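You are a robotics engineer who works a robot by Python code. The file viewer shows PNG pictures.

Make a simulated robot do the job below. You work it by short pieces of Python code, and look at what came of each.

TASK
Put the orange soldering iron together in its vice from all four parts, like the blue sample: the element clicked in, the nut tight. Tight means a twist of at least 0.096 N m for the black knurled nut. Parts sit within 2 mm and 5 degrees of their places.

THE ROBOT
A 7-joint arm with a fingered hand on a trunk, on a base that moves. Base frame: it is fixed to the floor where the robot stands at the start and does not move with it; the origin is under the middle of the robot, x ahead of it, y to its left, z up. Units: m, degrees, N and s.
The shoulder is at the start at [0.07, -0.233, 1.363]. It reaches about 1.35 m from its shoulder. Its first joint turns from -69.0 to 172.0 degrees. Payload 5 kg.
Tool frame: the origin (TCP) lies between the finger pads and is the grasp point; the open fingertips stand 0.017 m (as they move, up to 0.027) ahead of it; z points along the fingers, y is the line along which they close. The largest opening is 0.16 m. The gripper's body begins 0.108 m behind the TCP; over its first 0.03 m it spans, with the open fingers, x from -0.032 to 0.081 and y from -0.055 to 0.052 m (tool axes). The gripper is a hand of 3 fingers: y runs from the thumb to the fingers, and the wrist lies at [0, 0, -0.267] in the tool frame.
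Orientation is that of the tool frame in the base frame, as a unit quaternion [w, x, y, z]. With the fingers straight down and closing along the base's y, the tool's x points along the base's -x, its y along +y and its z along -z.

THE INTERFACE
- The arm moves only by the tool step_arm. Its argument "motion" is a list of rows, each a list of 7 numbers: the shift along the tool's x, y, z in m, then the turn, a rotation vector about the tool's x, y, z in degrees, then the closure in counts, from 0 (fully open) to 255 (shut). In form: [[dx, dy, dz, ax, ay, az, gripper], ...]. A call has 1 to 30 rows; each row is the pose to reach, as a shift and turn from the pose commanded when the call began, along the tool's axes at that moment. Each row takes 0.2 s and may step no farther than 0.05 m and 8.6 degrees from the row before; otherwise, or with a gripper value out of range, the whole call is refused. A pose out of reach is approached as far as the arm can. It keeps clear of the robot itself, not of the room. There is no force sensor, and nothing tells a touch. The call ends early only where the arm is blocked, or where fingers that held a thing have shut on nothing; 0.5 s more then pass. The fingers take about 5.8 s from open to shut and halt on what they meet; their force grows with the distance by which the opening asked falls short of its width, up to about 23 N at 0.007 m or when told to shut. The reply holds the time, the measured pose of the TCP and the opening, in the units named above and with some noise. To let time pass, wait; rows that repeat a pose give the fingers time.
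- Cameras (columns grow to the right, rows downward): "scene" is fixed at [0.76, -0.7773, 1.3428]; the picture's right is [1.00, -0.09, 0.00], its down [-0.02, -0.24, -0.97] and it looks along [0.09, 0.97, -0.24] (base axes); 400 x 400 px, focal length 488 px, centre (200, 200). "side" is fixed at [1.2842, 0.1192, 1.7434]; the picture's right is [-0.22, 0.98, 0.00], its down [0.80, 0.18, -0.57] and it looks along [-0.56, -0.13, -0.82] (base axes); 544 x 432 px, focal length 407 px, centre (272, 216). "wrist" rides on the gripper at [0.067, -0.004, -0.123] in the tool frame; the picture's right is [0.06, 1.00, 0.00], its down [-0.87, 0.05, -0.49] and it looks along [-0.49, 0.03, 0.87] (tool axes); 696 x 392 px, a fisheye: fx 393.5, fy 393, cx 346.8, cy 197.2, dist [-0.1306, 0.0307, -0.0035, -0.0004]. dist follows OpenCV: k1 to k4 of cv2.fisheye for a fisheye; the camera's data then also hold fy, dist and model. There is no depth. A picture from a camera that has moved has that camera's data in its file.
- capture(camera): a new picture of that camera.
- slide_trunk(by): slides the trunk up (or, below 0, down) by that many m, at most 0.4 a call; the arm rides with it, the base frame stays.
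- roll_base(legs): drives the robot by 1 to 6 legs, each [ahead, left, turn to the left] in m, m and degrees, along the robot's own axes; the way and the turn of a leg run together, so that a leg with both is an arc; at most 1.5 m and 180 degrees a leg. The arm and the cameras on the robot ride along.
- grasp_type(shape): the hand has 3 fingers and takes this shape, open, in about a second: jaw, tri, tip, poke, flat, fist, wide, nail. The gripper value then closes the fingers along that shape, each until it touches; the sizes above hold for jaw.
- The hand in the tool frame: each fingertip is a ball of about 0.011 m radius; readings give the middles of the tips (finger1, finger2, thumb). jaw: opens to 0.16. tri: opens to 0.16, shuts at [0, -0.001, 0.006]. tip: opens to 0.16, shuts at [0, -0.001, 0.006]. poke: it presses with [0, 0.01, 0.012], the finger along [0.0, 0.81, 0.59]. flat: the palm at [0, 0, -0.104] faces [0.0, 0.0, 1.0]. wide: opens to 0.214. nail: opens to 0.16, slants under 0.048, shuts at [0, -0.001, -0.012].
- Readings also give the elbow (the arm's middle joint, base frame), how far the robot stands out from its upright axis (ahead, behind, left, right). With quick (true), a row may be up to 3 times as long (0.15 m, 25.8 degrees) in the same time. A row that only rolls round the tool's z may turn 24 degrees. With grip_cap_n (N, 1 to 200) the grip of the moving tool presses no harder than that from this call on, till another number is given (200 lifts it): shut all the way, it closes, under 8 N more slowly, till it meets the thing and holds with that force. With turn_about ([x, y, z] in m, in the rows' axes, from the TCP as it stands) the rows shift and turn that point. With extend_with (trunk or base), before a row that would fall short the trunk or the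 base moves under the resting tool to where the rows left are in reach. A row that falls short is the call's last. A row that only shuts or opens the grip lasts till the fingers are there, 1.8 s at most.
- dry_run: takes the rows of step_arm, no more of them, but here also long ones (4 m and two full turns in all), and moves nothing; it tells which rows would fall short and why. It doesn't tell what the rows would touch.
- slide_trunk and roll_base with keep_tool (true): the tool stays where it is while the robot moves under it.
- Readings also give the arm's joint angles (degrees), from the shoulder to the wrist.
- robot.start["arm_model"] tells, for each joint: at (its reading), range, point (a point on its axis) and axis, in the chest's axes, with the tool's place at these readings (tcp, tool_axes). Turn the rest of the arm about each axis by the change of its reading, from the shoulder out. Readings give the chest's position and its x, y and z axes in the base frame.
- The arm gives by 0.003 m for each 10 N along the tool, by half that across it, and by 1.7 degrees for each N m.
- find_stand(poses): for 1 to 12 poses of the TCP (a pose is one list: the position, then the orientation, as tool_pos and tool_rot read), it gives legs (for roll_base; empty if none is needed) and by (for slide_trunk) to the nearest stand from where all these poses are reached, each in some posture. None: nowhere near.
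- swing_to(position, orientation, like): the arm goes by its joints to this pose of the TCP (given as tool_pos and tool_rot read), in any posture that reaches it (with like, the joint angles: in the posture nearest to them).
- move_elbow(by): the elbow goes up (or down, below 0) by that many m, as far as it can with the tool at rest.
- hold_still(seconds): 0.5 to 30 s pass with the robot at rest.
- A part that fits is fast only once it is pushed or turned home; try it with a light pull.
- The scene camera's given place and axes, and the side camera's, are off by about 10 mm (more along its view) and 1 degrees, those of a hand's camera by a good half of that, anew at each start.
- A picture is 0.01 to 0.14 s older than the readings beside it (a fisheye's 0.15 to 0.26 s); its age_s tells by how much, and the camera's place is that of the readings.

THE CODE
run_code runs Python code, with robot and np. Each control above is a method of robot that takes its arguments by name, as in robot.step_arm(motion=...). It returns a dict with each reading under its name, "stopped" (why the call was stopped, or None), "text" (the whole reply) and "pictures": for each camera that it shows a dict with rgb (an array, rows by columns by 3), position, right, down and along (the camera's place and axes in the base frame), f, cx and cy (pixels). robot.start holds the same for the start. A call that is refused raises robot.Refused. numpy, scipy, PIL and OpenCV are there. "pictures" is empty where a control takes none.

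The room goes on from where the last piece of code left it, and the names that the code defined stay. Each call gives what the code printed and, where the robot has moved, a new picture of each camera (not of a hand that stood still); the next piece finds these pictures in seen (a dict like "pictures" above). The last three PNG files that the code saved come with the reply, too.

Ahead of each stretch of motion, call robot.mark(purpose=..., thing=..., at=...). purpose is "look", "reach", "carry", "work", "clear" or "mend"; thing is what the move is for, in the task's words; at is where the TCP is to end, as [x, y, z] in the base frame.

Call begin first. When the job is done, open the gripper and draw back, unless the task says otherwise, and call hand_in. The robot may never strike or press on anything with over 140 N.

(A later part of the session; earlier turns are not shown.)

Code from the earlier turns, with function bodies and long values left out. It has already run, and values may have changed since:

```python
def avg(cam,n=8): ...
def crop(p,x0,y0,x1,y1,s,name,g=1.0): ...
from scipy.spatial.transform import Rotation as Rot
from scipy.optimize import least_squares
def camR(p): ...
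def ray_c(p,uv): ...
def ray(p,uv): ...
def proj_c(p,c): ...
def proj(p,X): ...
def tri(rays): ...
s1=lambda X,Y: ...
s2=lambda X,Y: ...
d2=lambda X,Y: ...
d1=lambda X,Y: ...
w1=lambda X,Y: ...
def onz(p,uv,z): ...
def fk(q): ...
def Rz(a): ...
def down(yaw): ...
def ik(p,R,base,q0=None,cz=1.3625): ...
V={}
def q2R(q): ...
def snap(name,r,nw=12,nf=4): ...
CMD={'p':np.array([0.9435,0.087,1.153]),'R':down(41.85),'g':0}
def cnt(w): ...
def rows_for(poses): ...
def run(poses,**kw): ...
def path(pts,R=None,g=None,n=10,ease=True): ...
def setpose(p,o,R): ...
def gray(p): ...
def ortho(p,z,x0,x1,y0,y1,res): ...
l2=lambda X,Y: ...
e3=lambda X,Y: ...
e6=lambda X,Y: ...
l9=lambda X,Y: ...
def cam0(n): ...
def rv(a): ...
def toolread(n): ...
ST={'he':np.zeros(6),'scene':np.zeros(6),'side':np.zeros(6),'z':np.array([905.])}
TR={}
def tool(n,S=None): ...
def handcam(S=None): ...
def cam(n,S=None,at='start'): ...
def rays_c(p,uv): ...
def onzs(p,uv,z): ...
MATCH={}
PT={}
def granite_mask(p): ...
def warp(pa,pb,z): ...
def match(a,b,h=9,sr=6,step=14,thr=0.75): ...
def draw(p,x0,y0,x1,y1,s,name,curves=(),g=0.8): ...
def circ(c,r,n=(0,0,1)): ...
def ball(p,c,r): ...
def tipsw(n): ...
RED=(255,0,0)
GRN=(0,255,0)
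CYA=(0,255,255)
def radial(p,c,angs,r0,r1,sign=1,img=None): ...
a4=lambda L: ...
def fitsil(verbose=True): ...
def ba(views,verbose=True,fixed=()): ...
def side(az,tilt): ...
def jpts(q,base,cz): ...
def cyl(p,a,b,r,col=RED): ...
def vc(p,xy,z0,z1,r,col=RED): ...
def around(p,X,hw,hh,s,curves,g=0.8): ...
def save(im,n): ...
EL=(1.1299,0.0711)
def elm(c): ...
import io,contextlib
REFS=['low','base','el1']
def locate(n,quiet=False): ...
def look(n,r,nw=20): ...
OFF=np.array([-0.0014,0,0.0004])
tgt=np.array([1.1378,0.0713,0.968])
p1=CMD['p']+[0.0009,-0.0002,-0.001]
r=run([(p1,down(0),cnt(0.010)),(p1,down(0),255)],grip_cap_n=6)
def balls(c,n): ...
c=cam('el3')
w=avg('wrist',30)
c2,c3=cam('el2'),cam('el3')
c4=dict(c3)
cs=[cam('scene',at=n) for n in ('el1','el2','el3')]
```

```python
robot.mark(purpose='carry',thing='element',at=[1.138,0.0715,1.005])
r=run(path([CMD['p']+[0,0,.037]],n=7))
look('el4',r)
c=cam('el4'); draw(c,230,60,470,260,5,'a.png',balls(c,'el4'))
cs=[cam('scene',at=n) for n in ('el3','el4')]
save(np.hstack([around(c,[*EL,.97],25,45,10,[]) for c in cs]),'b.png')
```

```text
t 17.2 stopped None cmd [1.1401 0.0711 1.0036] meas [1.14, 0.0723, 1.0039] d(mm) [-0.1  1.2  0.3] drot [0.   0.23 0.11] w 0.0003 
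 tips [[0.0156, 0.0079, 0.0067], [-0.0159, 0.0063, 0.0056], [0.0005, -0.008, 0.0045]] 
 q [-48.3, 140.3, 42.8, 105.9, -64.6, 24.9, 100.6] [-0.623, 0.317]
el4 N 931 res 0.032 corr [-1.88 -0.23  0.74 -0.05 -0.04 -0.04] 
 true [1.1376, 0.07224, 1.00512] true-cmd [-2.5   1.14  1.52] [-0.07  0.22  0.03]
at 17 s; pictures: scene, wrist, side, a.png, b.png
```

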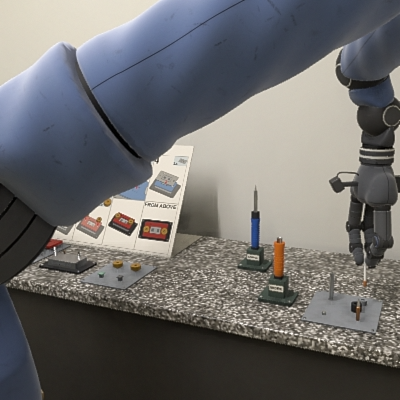

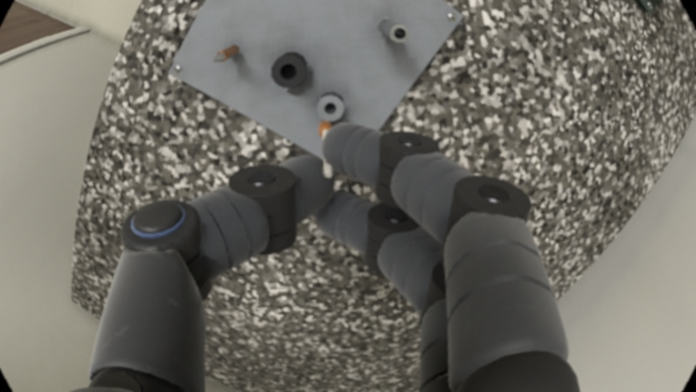

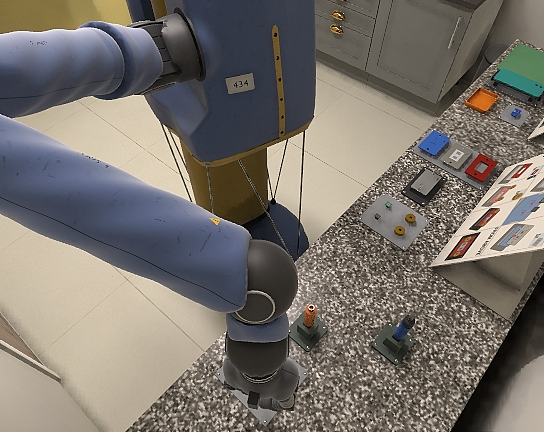

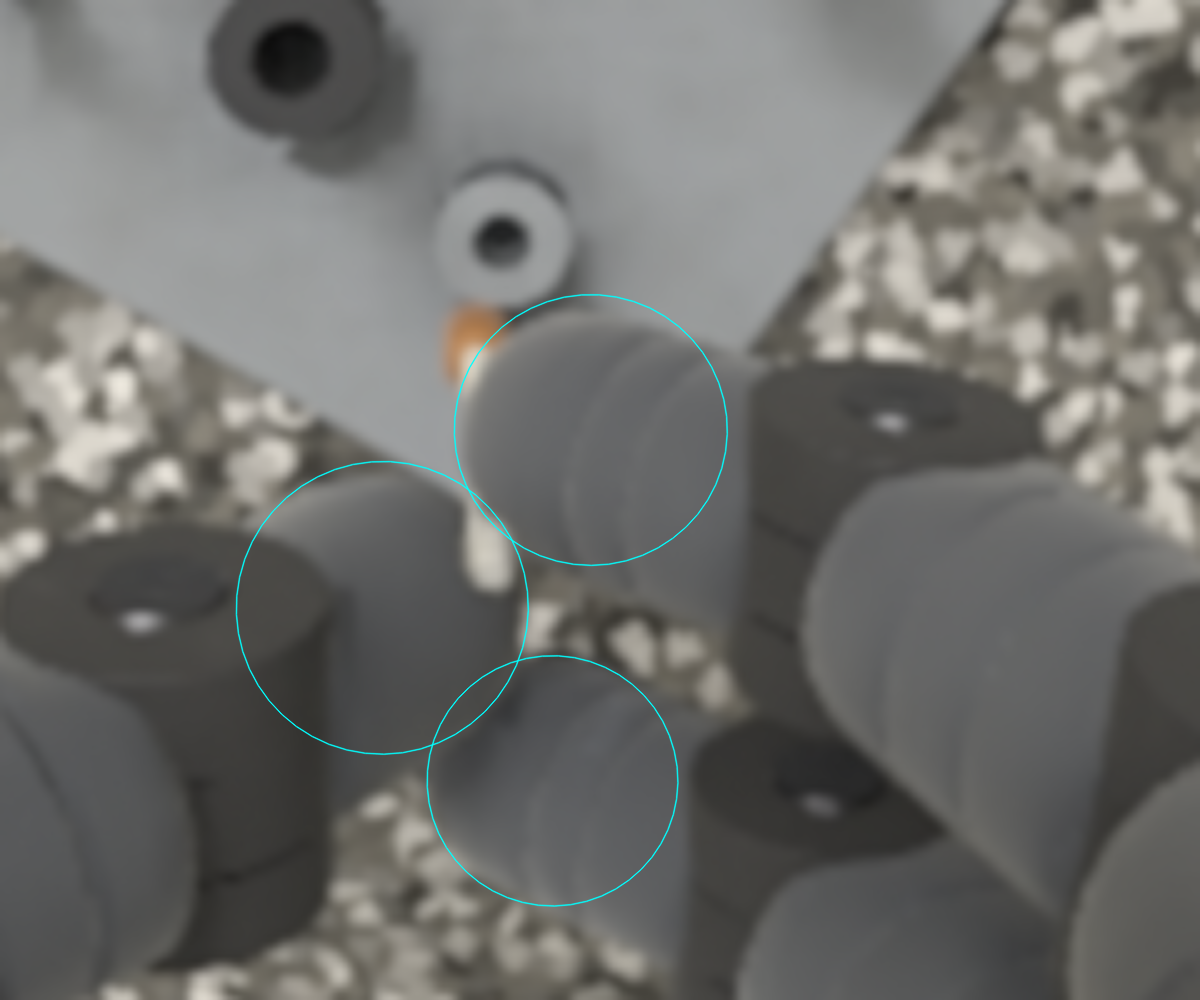

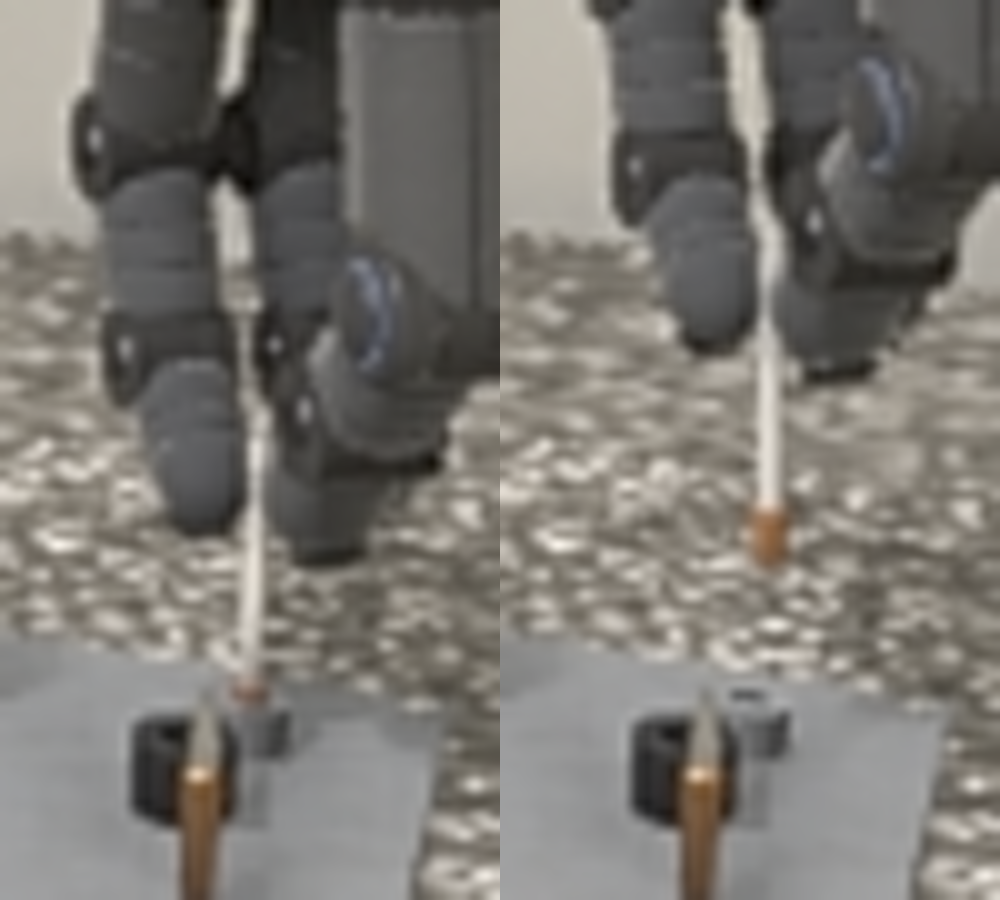

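```python
VIEWS=['start','base','low','el1','el2','el4']
ba(VIEWS,0)
print({k:PT[k].round(4).tolist() for k in ('otop','el_base','nut_top','sl_top','tip_base')})
def orange(p): 
    a=p['rgb'].astype(float); return (a[...,0]-a[...,2])
def centroid(img,uv,hw,hh,thr):
    x0=int(uv[0]-hw);y0=int(uv[1]-hh); s=np.clip(img[y0:y0+2*hh+1,x0:x0+2*hw+1]-thr,0,None); Y,X=np.mgrid[y0:y0+2*hh+1,x0:x0+2*hw+1]
    return np.array([(s*X).sum(),(s*Y).sum()])/s.sum()+.5
cs=cam('scene',at='el4'); cw=cam('el4')
us=centroid(orange(cs),(365,283),5,6,35); print(us)
print(gray(cs)[260:282,360:372].round(0))
a5=lambda X,Y:(230+X/5,60+Y/5)
print(tri([ray(cs,us),ray(cw,a5(477,349))]))
cd=cam('side',at='el4')
save(np.hstack([draw(cw,305,110,350,190,12,None,[],1.0),draw(cs,343,235,388,315,12,None,[],1.0)]),'a.png')
```

```text
he [  5.99   6.63 -11.26  -0.15   0.19   0.94] +- [0.27 0.3  0.38 0.04 0.04 0.06]
scene [-12.36   6.03  -8.92   0.65   1.19  -0.13] +- [1.   0.88 0.65 0.04 0.02 0.07]
side [11.18 -0.2  12.24  0.05  0.47 -0.6 ] +- [0.62 0.84 0.71 0.04 0.03 0.06]
z [904.42] +- [0.44]
rad [10.65 11.62] +- [0.25 0.24]
start [ 0.02  0.02  0.32 -0.01 -0.06 -0.01] +- [0.36 0.37 0.32 0.04 0.04 0.04]
base [ 1.62 -0.06 -0.19  0.01  0.23  0.04] +- [0.33 0.23 0.25 0.03 0.04 0.03]
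low [-0.83  0.1   0.91  0.05  0.08  0.03] +- [0.3  0.22 0.21 0.03 0.04 0.03]
el1 [ 1.26  0.28 -1.82 -0.04  0.02  0.05] +- [0.3  0.22 0.22 0.03 0.03 0.03]
el2 [-0.23 -0.31  0.1  -0.04 -0.1  -0.04] +- [0.31 0.22 0.24 0.03 0.03 0.03]
el4 [-0.93 -0.04 -0.07 -0.05  0.01 -0.03] +- [0.31 0.22 0.23 0.03 0.03 0.03]
{'otop': [0.9802, 0.1294, 1.0332], 'el_base': [1.1309, 0.0709, 0.9192], 'nut_top': [1.1079, 0.0463, 0.9233], 'sl_top': [1.0794, 0.1012, 0.964], 'tip_base': [1.0958, 0.011, 0.9093]}
[364.8099 283.3185]
[[ 62.  57.  45.  57. 133.  88.  69.  67.  65.  62.  52.  45.]
 [ 56.  50.  36.  60. 145.  85.  65.  66.  63.  60.  50.  44.]
 [ 49.  41.  31.  81. 177.  98.  62.  63.  60.  57.  49.  45.]
 [ 42.  36.  61. 111. 176. 135.  70.  58.  55.  54.  49.  44.]
 [ 46.  53. 108. 156. 178. 159.  82.  54.  51.  49.  46.  44.]
 [ 69.  92. 125. 144. 182. 158. 101.  69.  48.  52.  56.  48.]
 [155. 157. 150. 129. 201. 167. 136. 133.  69.  65.  75.  47.]
 [158. 159. 155. 139. 209. 176. 139. 145.  61.  27.  32.  27.]
 [141. 130. 117. 120. 209. 176. 103. 105.  67.  58.  64.  64.]
 [105. 111. 109. 123. 210. 177.  94.  90.  95. 116. 138. 121.]
 [126. 108. 114. 133. 209. 177. 132. 129. 129. 138. 125. 113.]
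 [128. 120. 113. 141. 209. 179. 134. 150. 163. 160. 129.  99.]
 [123. 126. 122. 153. 211. 180. 108. 122. 152. 152. 120. 111.]
 [137. 115.  98. 122. 211. 182. 114. 105. 113. 127. 143. 156.]
 [124. 131. 129. 124. 211. 182. 122. 112. 106. 106. 107. 112.]
 [108. 106. 119. 156. 213. 182. 115. 111. 116. 112. 108. 105.]
 [ 95.  85.  75. 119. 210. 179. 113. 121. 122. 114. 103. 103.]
 [127. 116. 113. 143. 212. 178. 112. 119. 157. 155. 110. 111.]
 [160. 163. 126. 125. 208. 177. 116. 158. 195. 139. 111. 104.]
 [114. 147. 139. 124. 209. 178.  99.  95. 122. 117. 108. 102.]
 [105.  92.  96. 137. 198. 167.  98.  67.  83.  96.  94.  86.]
 [101.  93.  87. 108. 125. 113.  82.  77.  80. 109. 139. 134.]]
(array([1.1328, 0.0696, 0.9528]), [np.float64(0.00019722804946105066), np.float64(0.00019722804946096246)])
at 17 s; pictures: a.png
```

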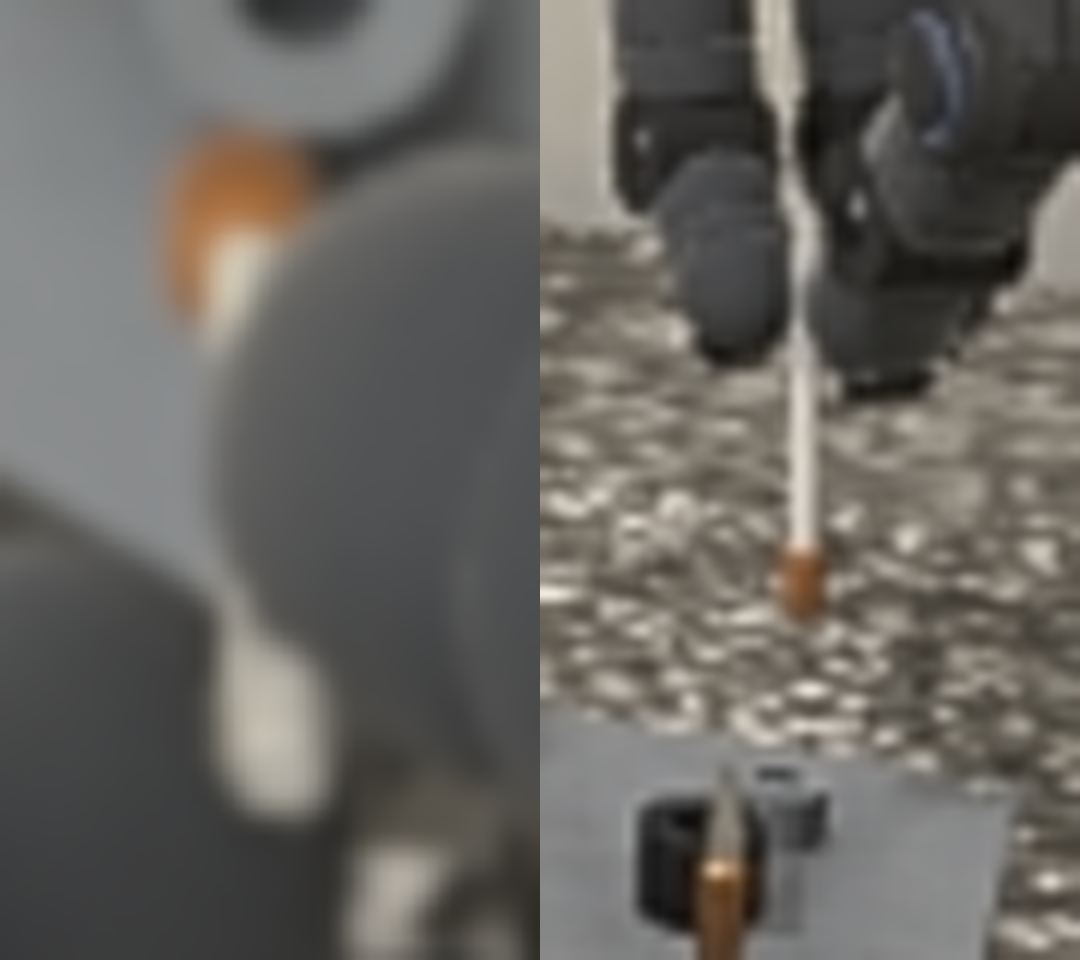

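```python
def at_dist(p,uv,X,L):
    o,d=ray(p,uv); b=d@(o-X); t=-b-np.sqrt(b*b-(np.sum((o-X)**2)-L*L)); return o+t*d
Xp,e=tri([ray(cs,us),ray(cw,(305+243/12,110+232/12))]); print(Xp,e)
Xt=at_dist(cw,(328.3,174.3),Xp,0.0585); ax=(Xt-Xp)/0.0585; print(Xt,np.degrees(ax[:2]),proj(cs,Xt))
def elmodel(c,B,ax): return cyl(c,B,B+ax*.011,.003,GRN)+cyl(c,B+ax*.011,B+ax*.064,.0019)
B=Xp-ax*.0055
save(np.hstack([draw(cw,305,110,350,190,12,None,elmodel(cw,B,ax),1.0),draw(cs,343,235,388,315,12,None,elmodel(cs,B,ax),1.0)]),'a.png')
p,R=tool('el4'); Bt=R.T@(B-p); axt=R.T@ax; print(Bt,axt)
IR=np.array([0.9802,0.1294]); ZT=1.033
def iron(c): return vc(c,IR,ZT-.009,ZT,.0053,CYA)+[(circ([*IR,ZT],.0035),CYA),(circ([*IR,ZT-.009],.0105),GRN)]
cs_=[cam('base'),cam('low'),cam('scene'),cam('side')]
save(np.vstack([np.hstack([around(c,[*IR,ZT],16,20,10,iron(c) if k else []) for c in cs_]) for k in (0,1)]),'b.png')
```

```text
[1.1327 0.0695 0.9528] [np.float64(0.00029898760671501266), np.float64(0.00029898760671592274)]
[1.1291 0.0729 1.0111] [-3.518   3.3753] [363.8221 254.0652]
[ 0.0053 -0.0032  0.057 ] [ 0.066   0.0577 -0.9962]
at 17 s; pictures: a.png, b.png
```

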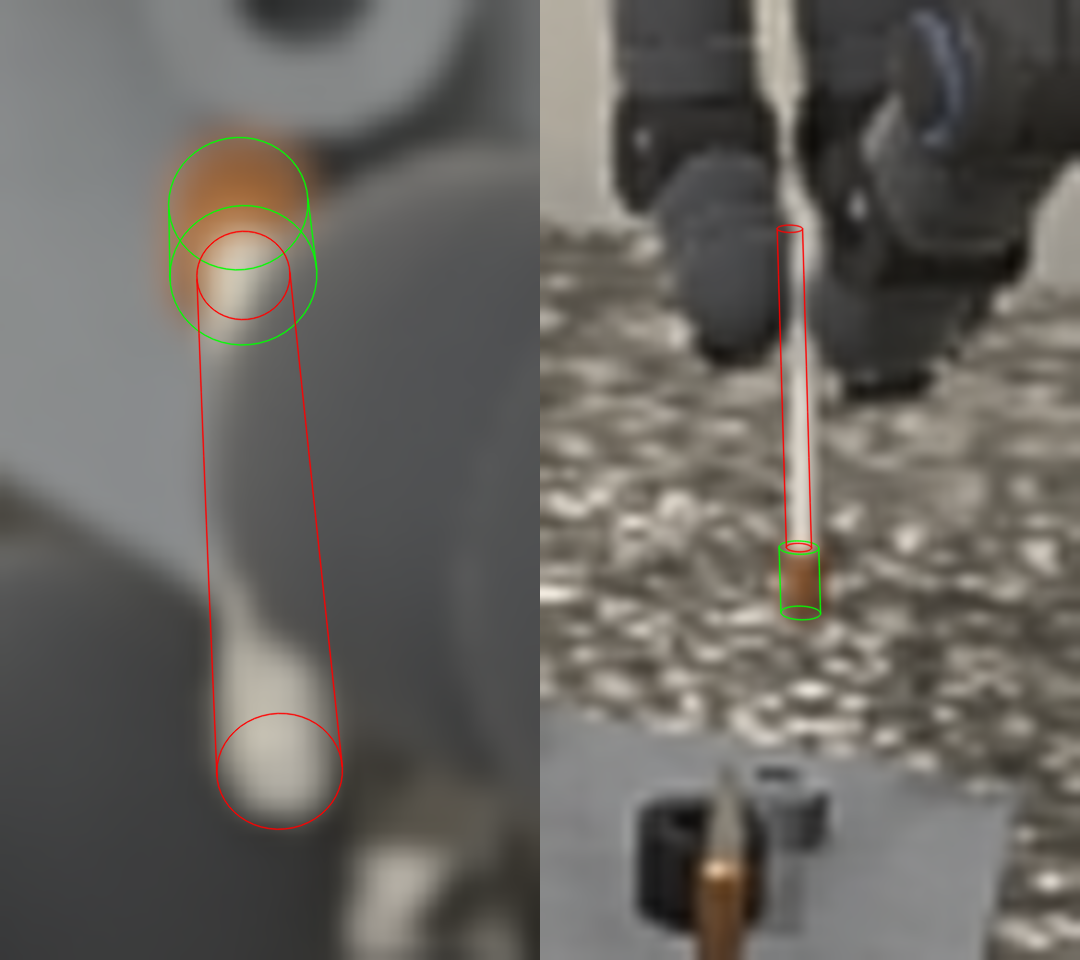

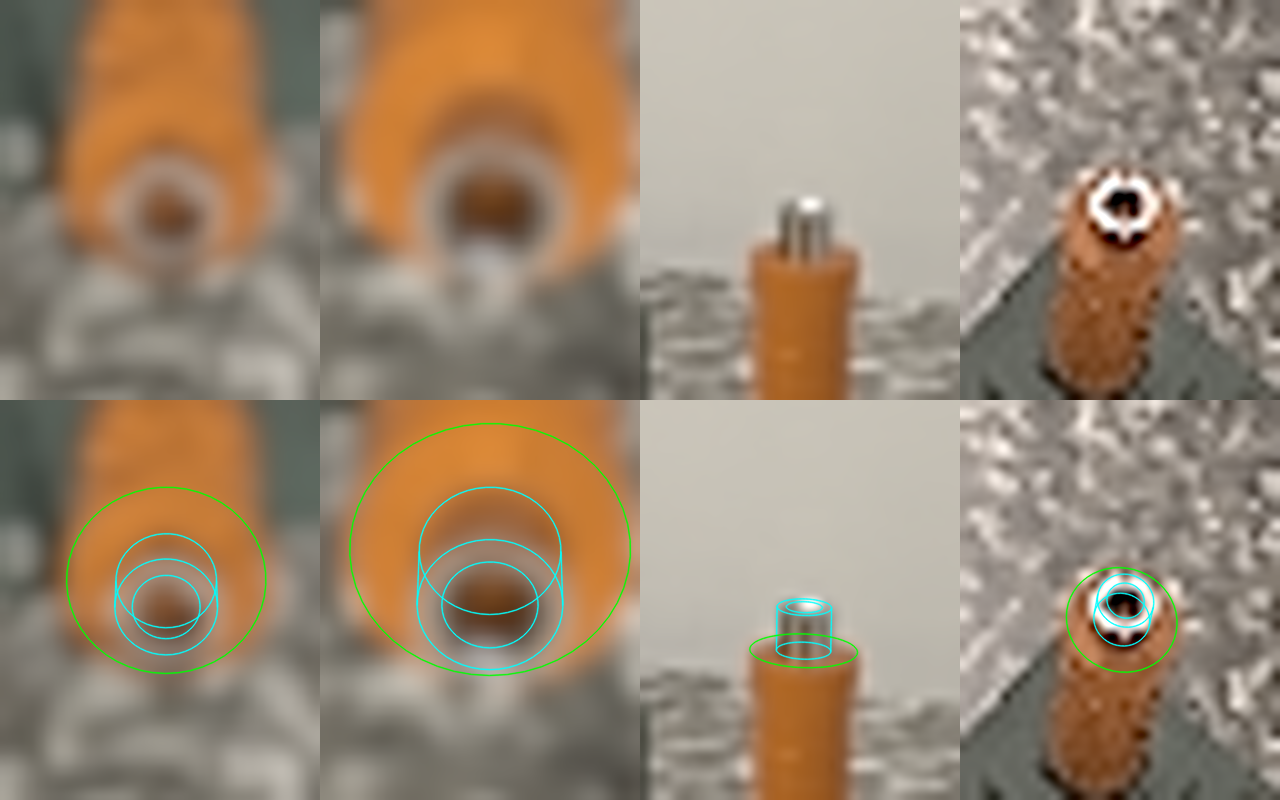

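```python
def unit(v): v=np.array(v,float); return v/np.linalg.norm(v)
def upright(R,axt):
    a=R@axt; k=np.cross(a,[0,0,1]); return Rot.from_rotvec(unit(k)*np.arcsin(np.linalg.norm(k))).as_matrix()@R
axt=unit([0.052,0.058,-1])
Rg=upright(down(0),axt); OFF=np.array([-0.001,0.0007,0.0005])
pg=np.array([*IR,ZT+.009])-Rg@Bt
robot.mark(purpose='carry',thing='element',at=pg.tolist())
ps=path([CMD['p']+[0,0,.11],pg-OFF+[0.01,0,.04],pg-OFF],Rg,None,18)
r=run(ps)
p,R=look('el5',r)
def show(n,curvef,X,name='a.png',hw=(22,22,22),hh=(45,45,45),s=10,g=0.9):
    cs_=[cam(n),cam('scene',at=n),cam('side',at=n)]
    save(np.hstack([around(c,X,hw[i],hh[i],s,curvef(c),g) for i,c in enumerate(cs_)]),name)
B=p+R@Bt; ax=R@axt; print(B,np.degrees(ax[:2]))
show('el5',lambda c:elmodel(c,B,ax)+iron(c),B+[0,0,.018]); show('el5',lambda c:[],B+[0,0,.018],'b.png')
```

```text
t 21.0 stopped None cmd [0.9894 0.1286 1.0983] meas [0.9886, 0.129, 1.0991] d(mm) [-0.8  0.4  0.8] drot [0.01 0.01 0.  ] w 0.0003 
 tips [[0.0156, 0.0079, 0.0067], [-0.0159, 0.0063, 0.0056], [0.0005, -0.008, 0.0045]] 
 q [-43.3, 143.6, 53.7, 115.6, -64.5, 31.2, 117.2] [-0.623, 0.317]
el5 N 770 res 0.05 corr [ 0.22  0.37  0.89 -0.08  0.03 -0.05] 
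 true [0.98992, 0.129, 1.10022] true-cmd [0.48 0.41 1.95] [-0.14  0.01 -0.04]
[0.9817 0.129  1.0434] [0.0134 0.136 ]
at 21 s; pictures: scene, wrist, side, a.png, b.png
```

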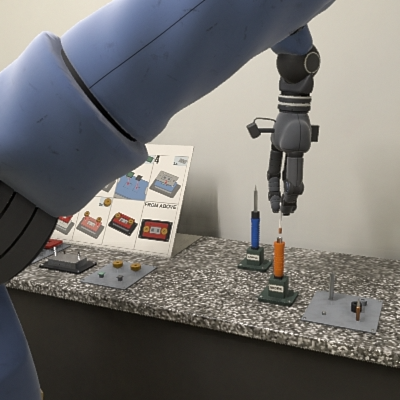

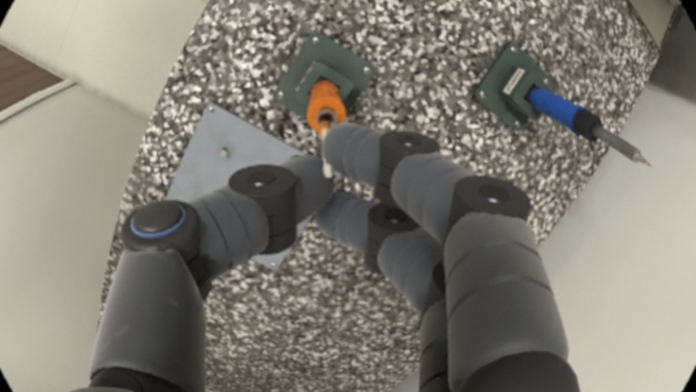

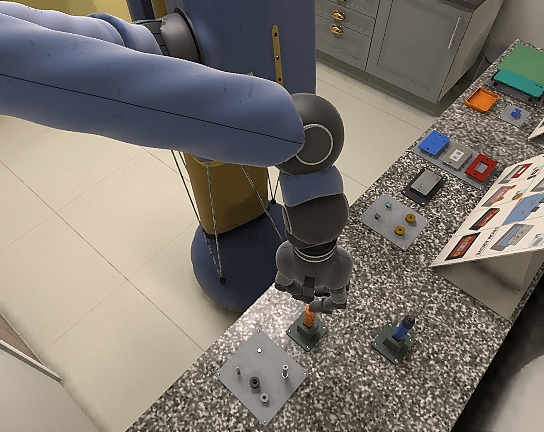

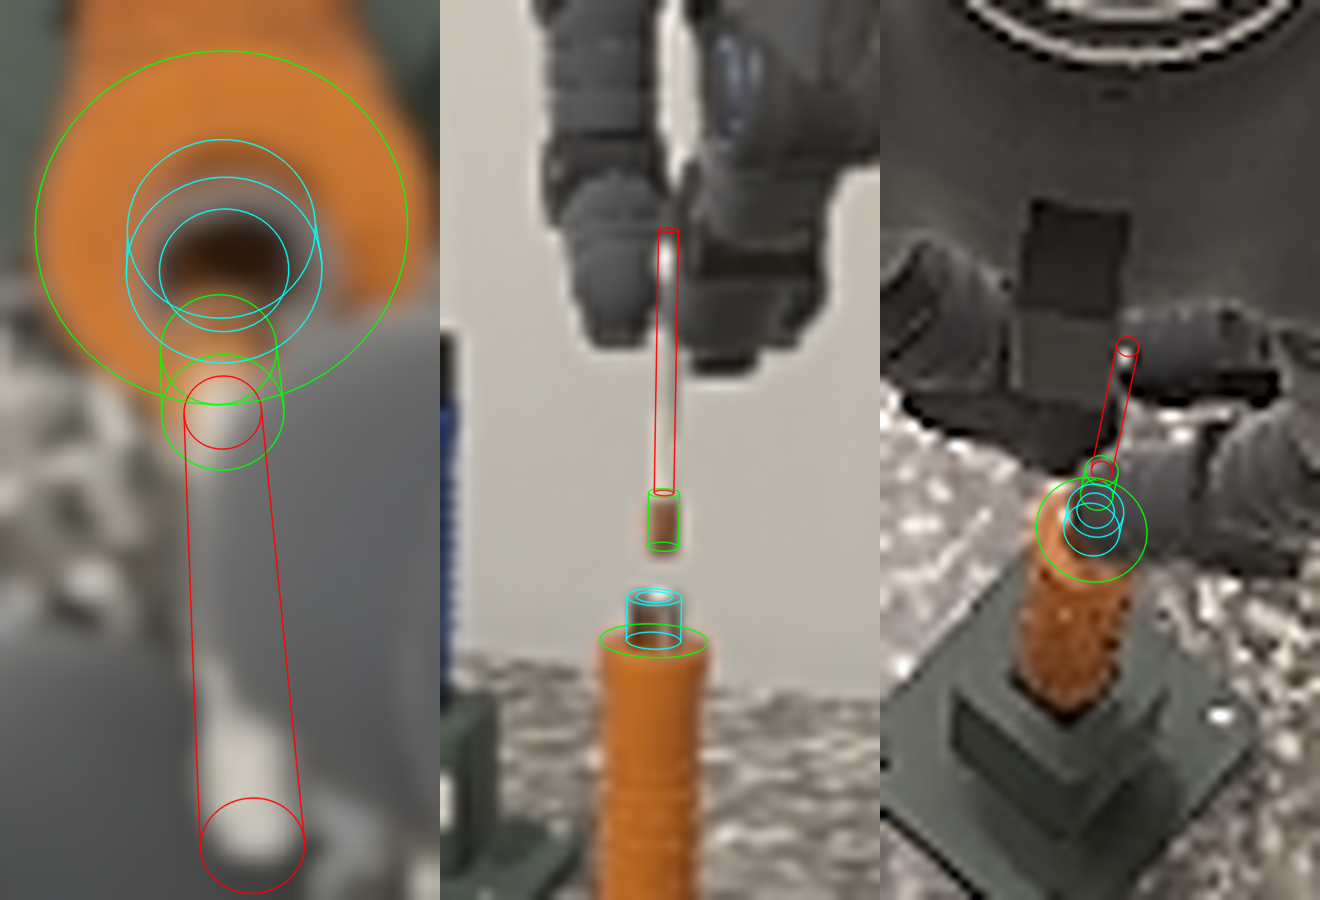

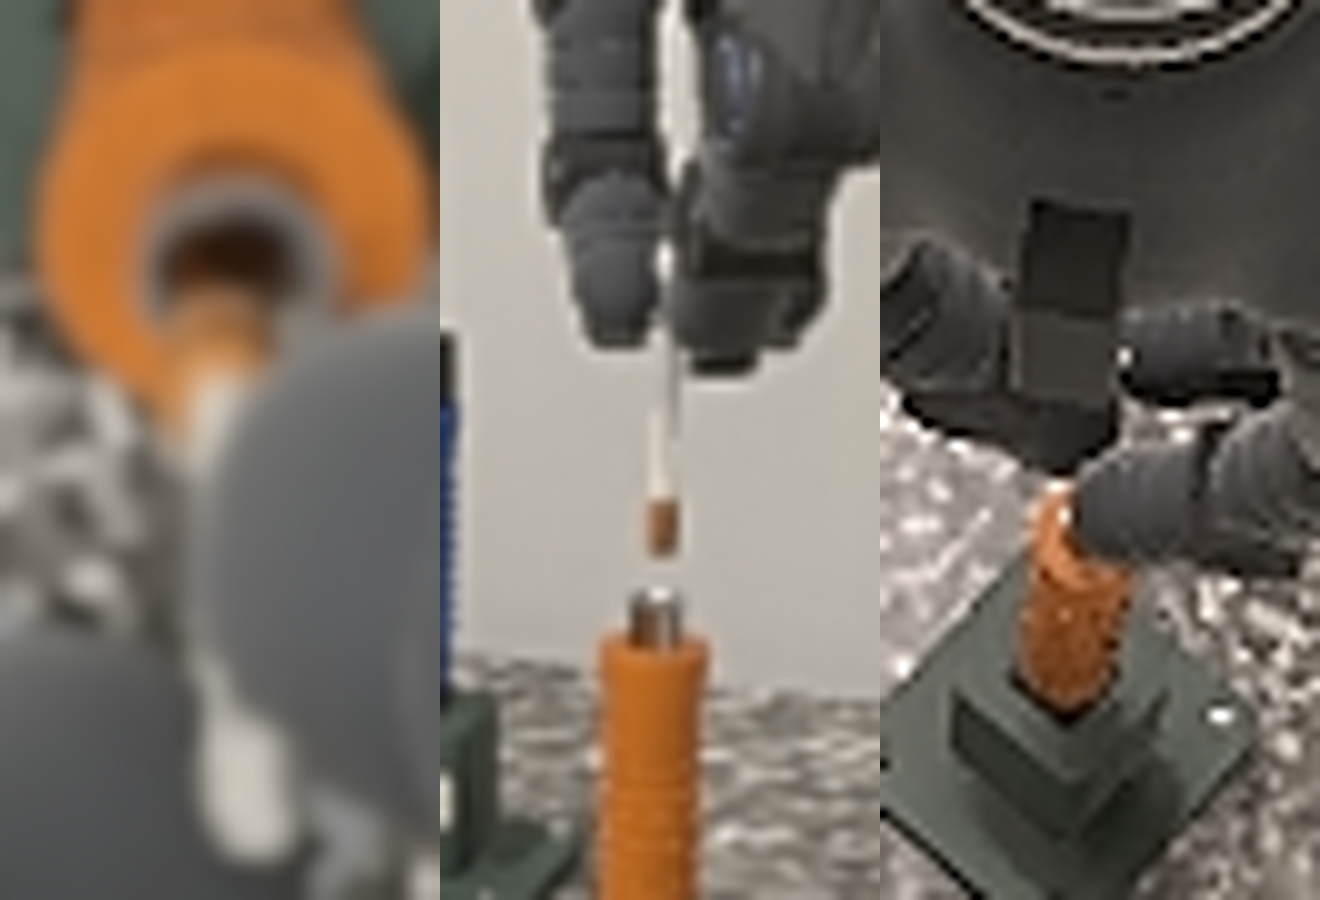

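```python
def chroma(p):
    a=p['rgb'].astype(float); return a[...,0]-a[...,2]
def circfit(X,r=None):
    f=lambda x:np.linalg.norm(X[:,:2]-x[:2],axis=1)-(x[2] if r is None else r)
    s=least_squares(lambda x:f(x)*1000,[*X[:,:2].mean(0),.004],loss='soft_l1',f_scale=.1); return s.x.round(5).tolist(),np.std(s.fun).round(3)
cw=cam('el5'); u=proj(cw,np.array([*IR,ZT]))+[1.2,0]
pts=radial(cw,u,range(-200,21,10),4,9.5); print('inner',circfit(onzs(cw,pts,ZT)))
pts=radial(cw,u,range(-210,11,10),7,13,1,chroma(cw)); print('outer',circfit(onzs(cw,pts,ZT)))
u=proj(cw,np.array([*IR,ZT-.0095]))+[1.2,0]
pts=radial(cw,u,list(range(-240,-160,5))+list(range(-25,12,5)),16,24,-1,chroma(cw)); print('handle',circfit(onzs(cw,pts,ZT-.0095)))
cl=cam('low'); u=proj(cl,np.array([*IR,ZT]))
pts=radial(cl,u,range(-230,51,10),2.5,7); print('low inner',circfit(onzs(cl,pts,ZT)))
cs=cam('scene',at='el5'); ch=chroma(cs)
def rowc(img,row,x0,x1,bg=None):
    v=img[row,x0:x1]; bg=np.median(np.r_[v[:2],v[-2:]]) if bg is None else bg; v=v-bg; h=v.max()/2
    i=np.where(v>h)[0]; a,b=i[0],i[-1]; l=a-(v[a]-h)/(v[a]-v[a-1]); r_=b+(v[b]-h)/(v[b]-v[b+1]); return x0+(l+r_)/2+.5,r_-l
def lat(c,uv,y):
    o,d=ray(c,uv); return o+d*(y-o[1])/d[1]
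for row in list(range(228,234))+list(range(243,275,3)):
    uc,w=rowc(ch,row,269,292); print(row,round(uc,2),round(w,2),lat(cs,(uc,row+.5),.130).round(5).tolist())
for n in ('el4','el5'):
    g=gray(V[n]['wrist']); print(n,[np.round(rowc(g,row,318,337),2) for row in (171,173,175)], g[174:182,328].round(0), g[125:134,325].round(0))
```

```text
inner ([0.98092, 0.12967, 0.00392], np.float64(0.176))
outer ([0.98025, 0.13004, 0.00565], np.float64(0.138))
handle ([0.98031, 0.13016, 0.01109], np.float64(0.085))
low inner ([0.98066, 0.13015, 0.00359], np.float64(0.107))
228 280.14 3.27 [0.98146, 0.13, 1.05171]
229 280.07 3.29 [0.98134, 0.13, 1.04967]
230 280.01 3.3 [0.98125, 0.13, 1.04762]
231 279.94 3.25 [0.98116, 0.13, 1.04557]
232 279.9 3.24 [0.9811, 0.13, 1.04352]
233 279.87 3.2 [0.98108, 0.13, 1.04146]
243 279.2 10.31 [0.98008, 0.13, 1.02082]
246 279.03 9.26 [0.97985, 0.13, 1.01459]
249 278.81 8.81 [0.97951, 0.13, 1.00834]
252 278.74 8.96 [0.97948, 0.13, 1.00206]
255 278.83 8.89 [0.97976, 0.13, 0.99574]
258 278.8 9.12 [0.97979, 0.13, 0.98941]
261 278.65 9.15 [0.97961, 0.13, 0.98308]
264 278.62 9.1 [0.97965, 0.13, 0.97672]
267 278.49 8.94 [0.97948, 0.13, 0.97035]
270 278.33 8.37 [0.97926, 0.13, 0.96396]
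273 278.35 7.81 [0.97941, 0.13, 0.95753]
el4 [array([327.69,   8.04]), array([327.91,   8.15]), array([328.3 ,   7.13])] [176. 170. 155. 123.  85.  61.  54.  54.] [113. 121. 129. 144. 167. 186. 191. 189. 183.]
el5 [array([327.56,   7.47]), array([328.05,   7.28]), array([328.48,   6.43])] [190. 184. 166. 130.  86.  61.  56.  57.] [113. 127. 141. 155. 168. 178. 183. 181. 175.]
at 21 s; pictures: none, as the robot has not moved
```

```python
IR=np.array([0.9803,0.1301]); Bt=Bt+[0.0002,0,0.0007]
def iron(c): return [(circ([*IR,ZT],.0055),CYA),(circ([*IR,ZT],.0036),CYA),(circ([*IR,ZT-.0095],.011),CYA)]
def elmodel(c,B,ax): return cyl(c,B,B+ax*.011,.0031,GRN)+cyl(c,B+ax*.011,B+ax*.063,.0019)
robot.mark(purpose='carry',thing='element',at=[0.9887,0.130,1.093])
r=run(path([CMD['p']+[-.0012,.0011,-.003],CMD['p']+[-.0012,.0011,-.0075]],n=4))
p,R=look('el6',r)
B=p+R@Bt; ax=R@axt; print((B-[*IR,ZT])*1000,np.degrees(ax[:2]))
show('el6',lambda c:elmodel(c,B,ax)+iron(c),B+[0,0,.018]); show('el6',lambda c:[],B+[0,0,.018],'b.png')
cs=cam('scene',at='el6'); ch=chroma(cs)
for row in list(range(231,236))+[243]:
    uc,w=rowc(ch,row,269,292); print(row,round(uc,2),round(w,2),lat(cs,(uc,row+.5),.130).round(5).tolist())
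```

```text
t 22.0 stopped None cmd [0.9882 0.1297 1.0908] meas [0.9863, 0.1301, 1.0918] d(mm) [-1.9  0.4  1. ] drot [0.01 0.01 0.  ] w 0.0003 
 tips [[0.0156, 0.0079, 0.0067], [-0.0159, 0.0063, 0.0056], [0.0005, -0.008, 0.0045]] 
 q [-43.7, 143.7, 53.6, 115.9, -64.1, 30.6, 117.7] [-0.623, 0.317]
el6 N 753 res 0.048 corr [ 1.19  0.5   2.5  -0.11  0.06  0.  ] 
 true [0.98798, 0.13062, 1.09435] true-cmd [-0.26  0.93  3.58] [-0.12  0.03 -0.  ]
[-0.818   0.5523  3.8934] [0.0256 0.1204]
231 278.9 3.52 [0.97908, 0.13, 1.04567]
232 278.86 3.42 [0.97903, 0.13, 1.04362]
233 278.82 3.39 [0.97897, 0.13, 1.04157]
234 278.78 3.35 [0.97894, 0.13, 1.03951]
235 278.73 3.3 [0.97888, 0.13, 1.03745]
243 279.19 10.32 [0.98007, 0.13, 1.02082]
at 22 s; pictures: scene, wrist, side, a.png, b.png
```

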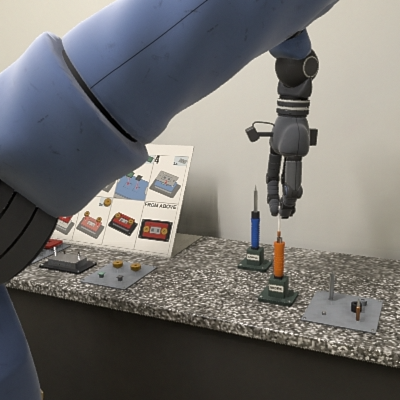

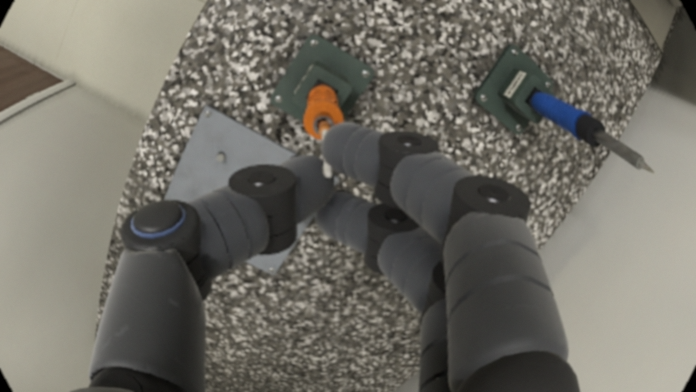

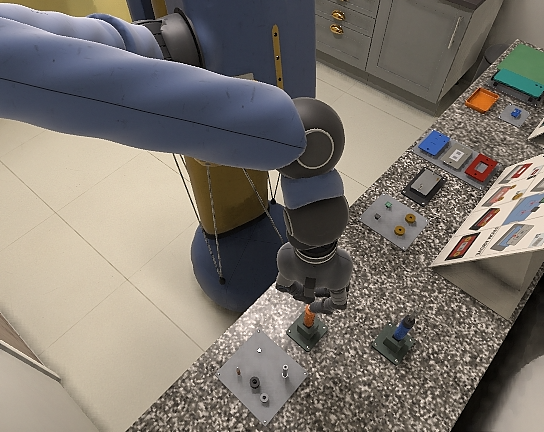

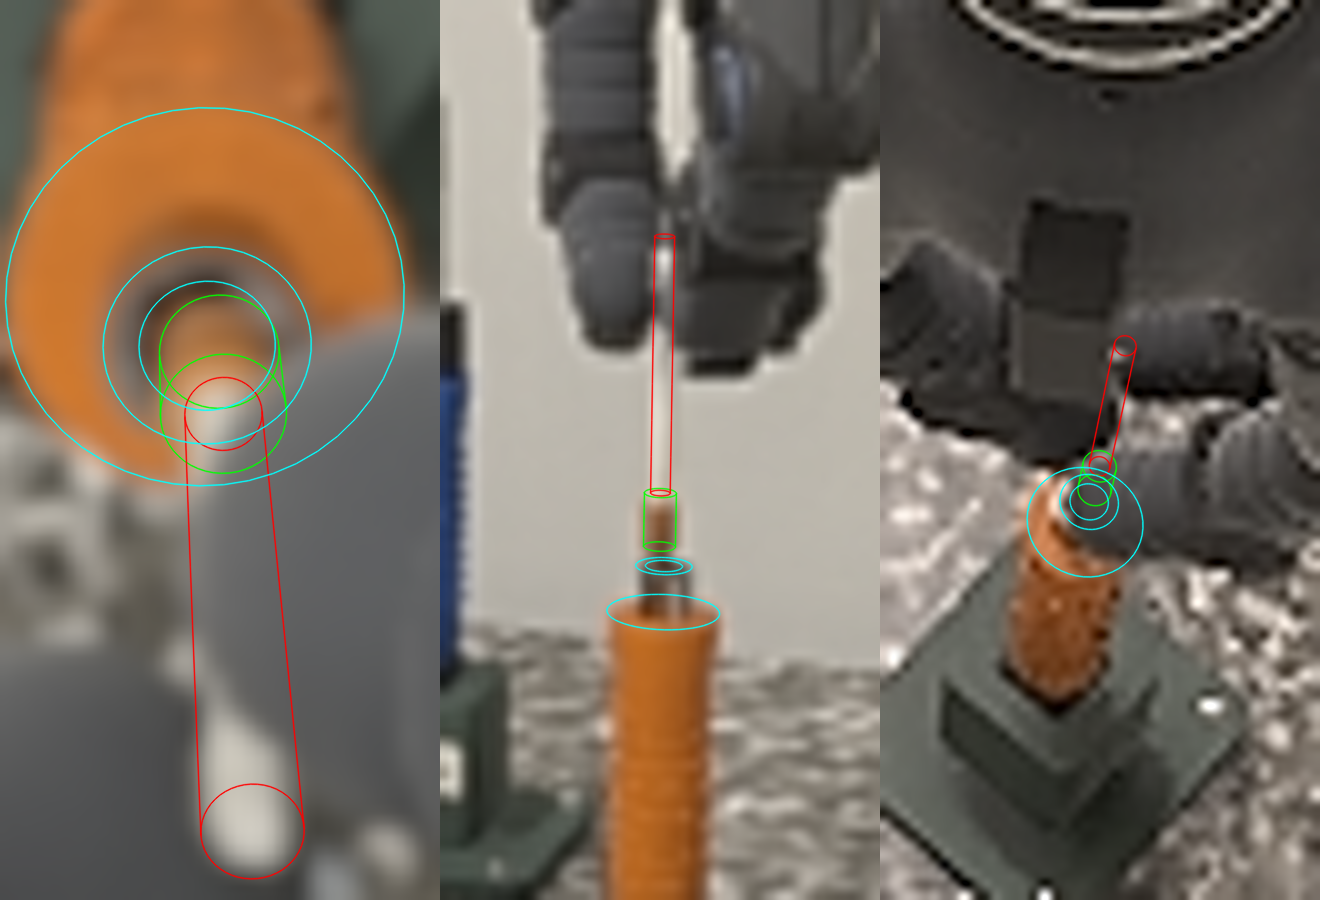

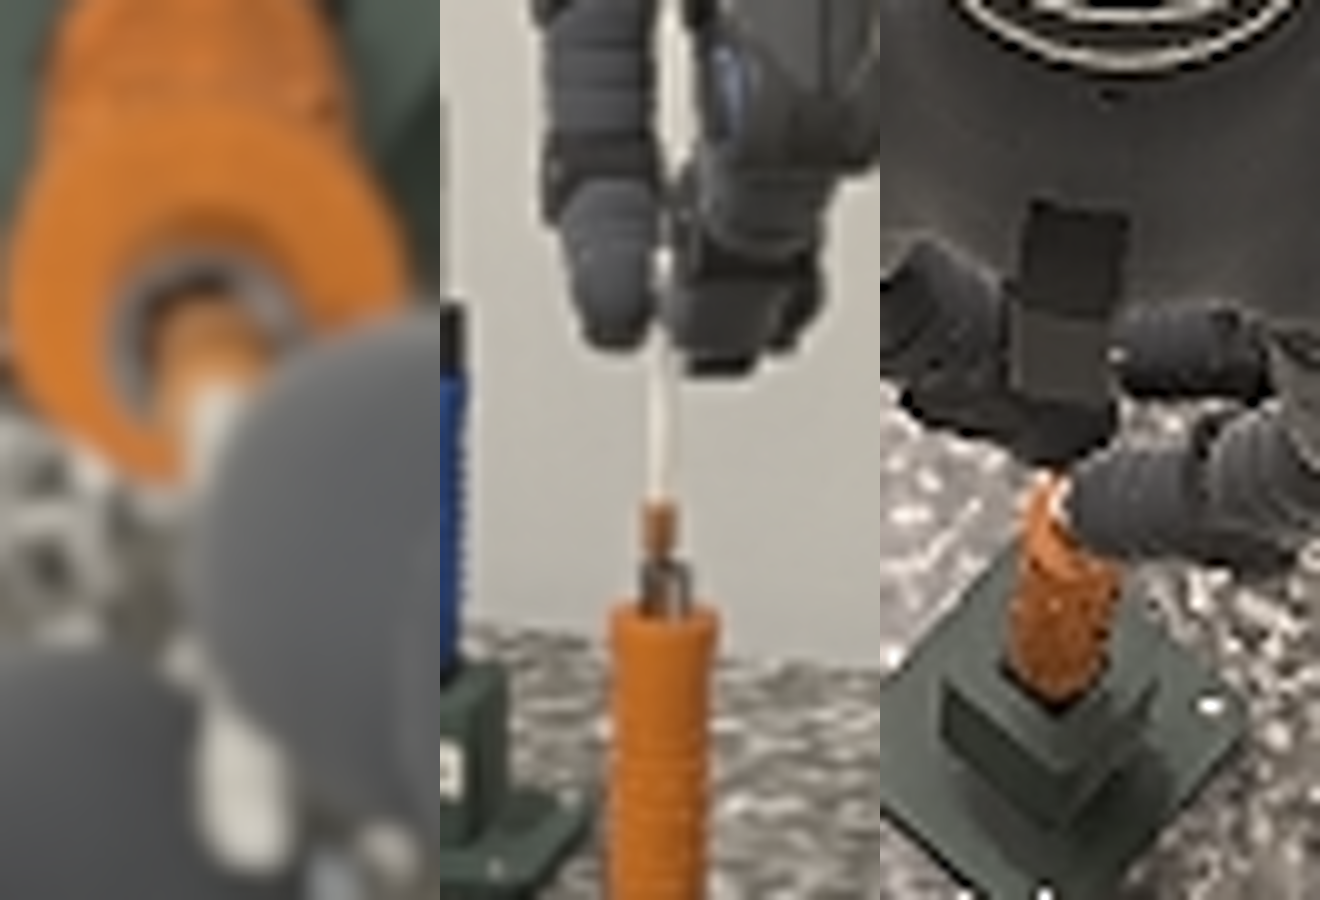

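```python
def look(n,r=None,nw=20,hold=0.5):
    if hold: r=robot.hold_still(seconds=hold); print('held',r['time_s'],r['tool_pos'],r['fingertips'],r['width'])
    snap(n,r,nw); return locate(n)
p,R=look('el7')
B=p+R@Bt; ax=R@axt; print((B-[*IR,ZT])*1000,np.degrees(ax[:2]))
show('el7',lambda c:elmodel(c,B,ax)+iron(c),B+[0,0,.018])
cs=cam('scene',at='el7'); ch=chroma(cs)
for row in list(range(232,236))+[243]:
    uc,w=rowc(ch,row,269,292); print(row,round(uc,2),round(w,2),lat(cs,(uc,row+.5),.130).round(5).tolist())
```

```text
held 22.5 [0.9864, 0.1301, 1.0921] [[0.0156, 0.0079, 0.0067], [-0.0159, 0.0063, 0.0056], [0.0005, -0.008, 0.0045]] 0.0003
el7 N 746 res 0.049 corr [ 0.89 -0.06  0.96 -0.08  0.04  0.  ] 
 true [0.98778, 0.13003, 1.09311] true-cmd [-0.46  0.34  2.34] [-0.08  0.01 -0.01]
[-1.0144 -0.0006  2.651 ] [0.0145 0.0843]
232 278.85 3.5 [0.979, 0.13, 1.04362]
233 278.8 3.46 [0.97894, 0.13, 1.04157]
234 278.75 3.4 [0.97887, 0.13, 1.03951]
235 278.69 3.36 [0.97878, 0.13, 1.03746]
243 279.19 10.34 [0.98007, 0.13, 1.02082]
at 23 s; pictures: scene, wrist, side, a.png
```

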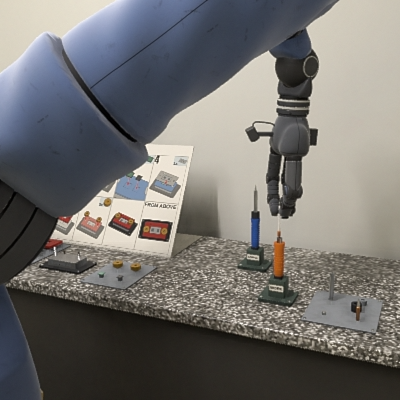

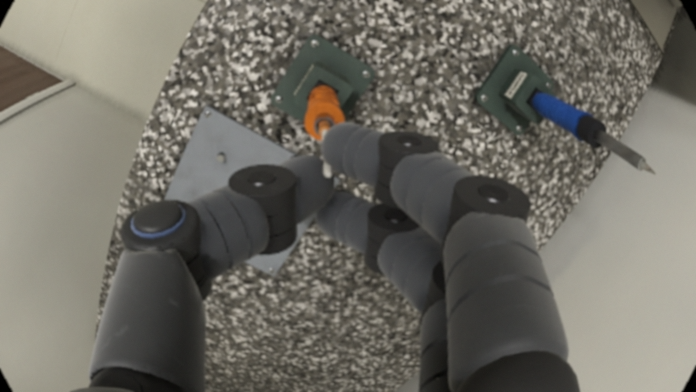

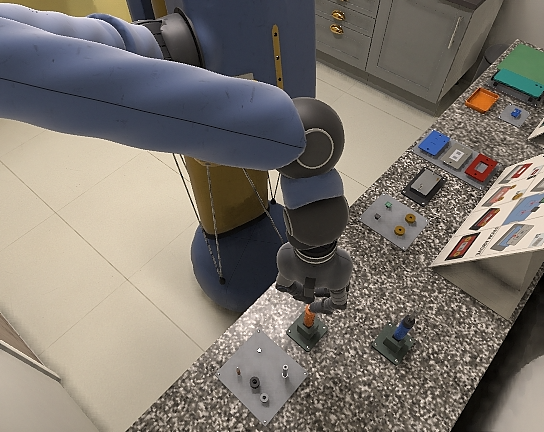

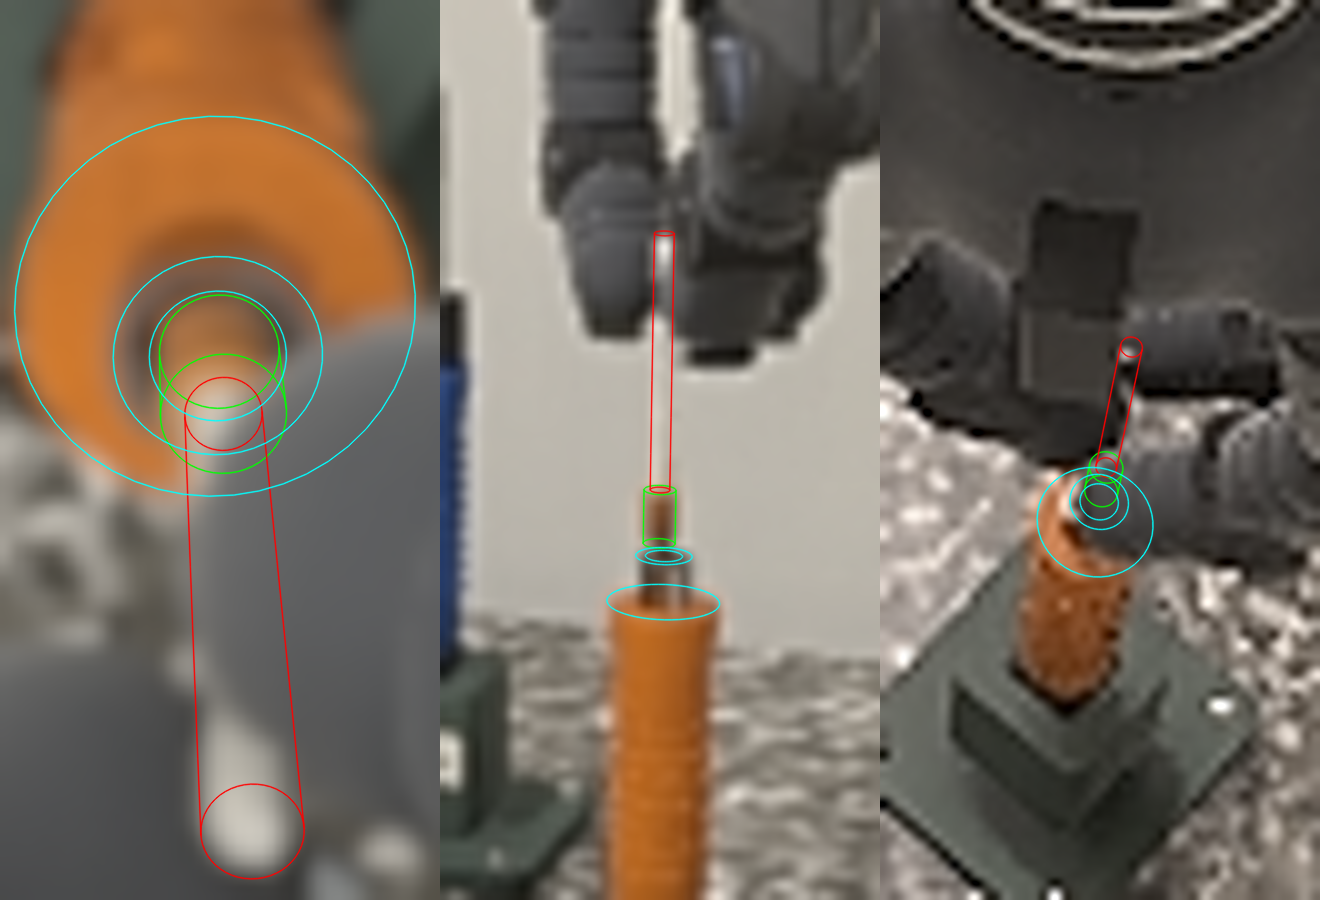

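```python
robot.mark(purpose='carry',thing='element',at=[0.9888,0.130,1.085])
p0=CMD['p'].copy(); R0=CMD['R']
r=run([(p0+[.001,0,-z/1000],R0,255) for z in (0,.5,1.5,2.7,4,5.3,6.6,8)])
p,R=look('el8')
B=p+R@Bt; ax=R@axt; print((B-[*IR,ZT])*1000,np.degrees(ax[:2]))
show('el8',lambda c:elmodel(c,B,ax)+iron(c),B+[0,0,.018]); show('el8',lambda c:[],B+[0,0,.018],'b.png')
```

```text
t 24.4 stopped None cmd [0.9892 0.1297 1.0828] meas [0.987, 0.1299, 1.0846] d(mm) [-2.2  0.2  1.8] drot [0.01 0.01 0.  ] w 0.0003 
 tips [[0.0156, 0.0079, 0.0067], [-0.0159, 0.0063, 0.0056], [0.0005, -0.008, 0.0045]] 
 q [-44.2, 143.7, 53.3, 116.1, -63.6, 29.9, 117.8] [-0.623, 0.317]
held 24.9 [0.9871, 0.13, 1.0847] [[0.0156, 0.0079, 0.0067], [-0.0159, 0.0063, 0.0056], [0.0005, -0.008, 0.0045]] 0.0003
el8 N 728 res 0.052 corr [ 0.99  1.03  0.05 -0.09  0.02 -0.01] 
 true [0.98862, 0.13041, 1.08467] true-cmd [-0.62  0.73  1.9 ] [-0.1   0.01 -0.02]
[-0.1731  0.3745 -5.7897] [0.0134 0.0963]
at 25 s; pictures: scene, wrist, side, a.png, b.png
```

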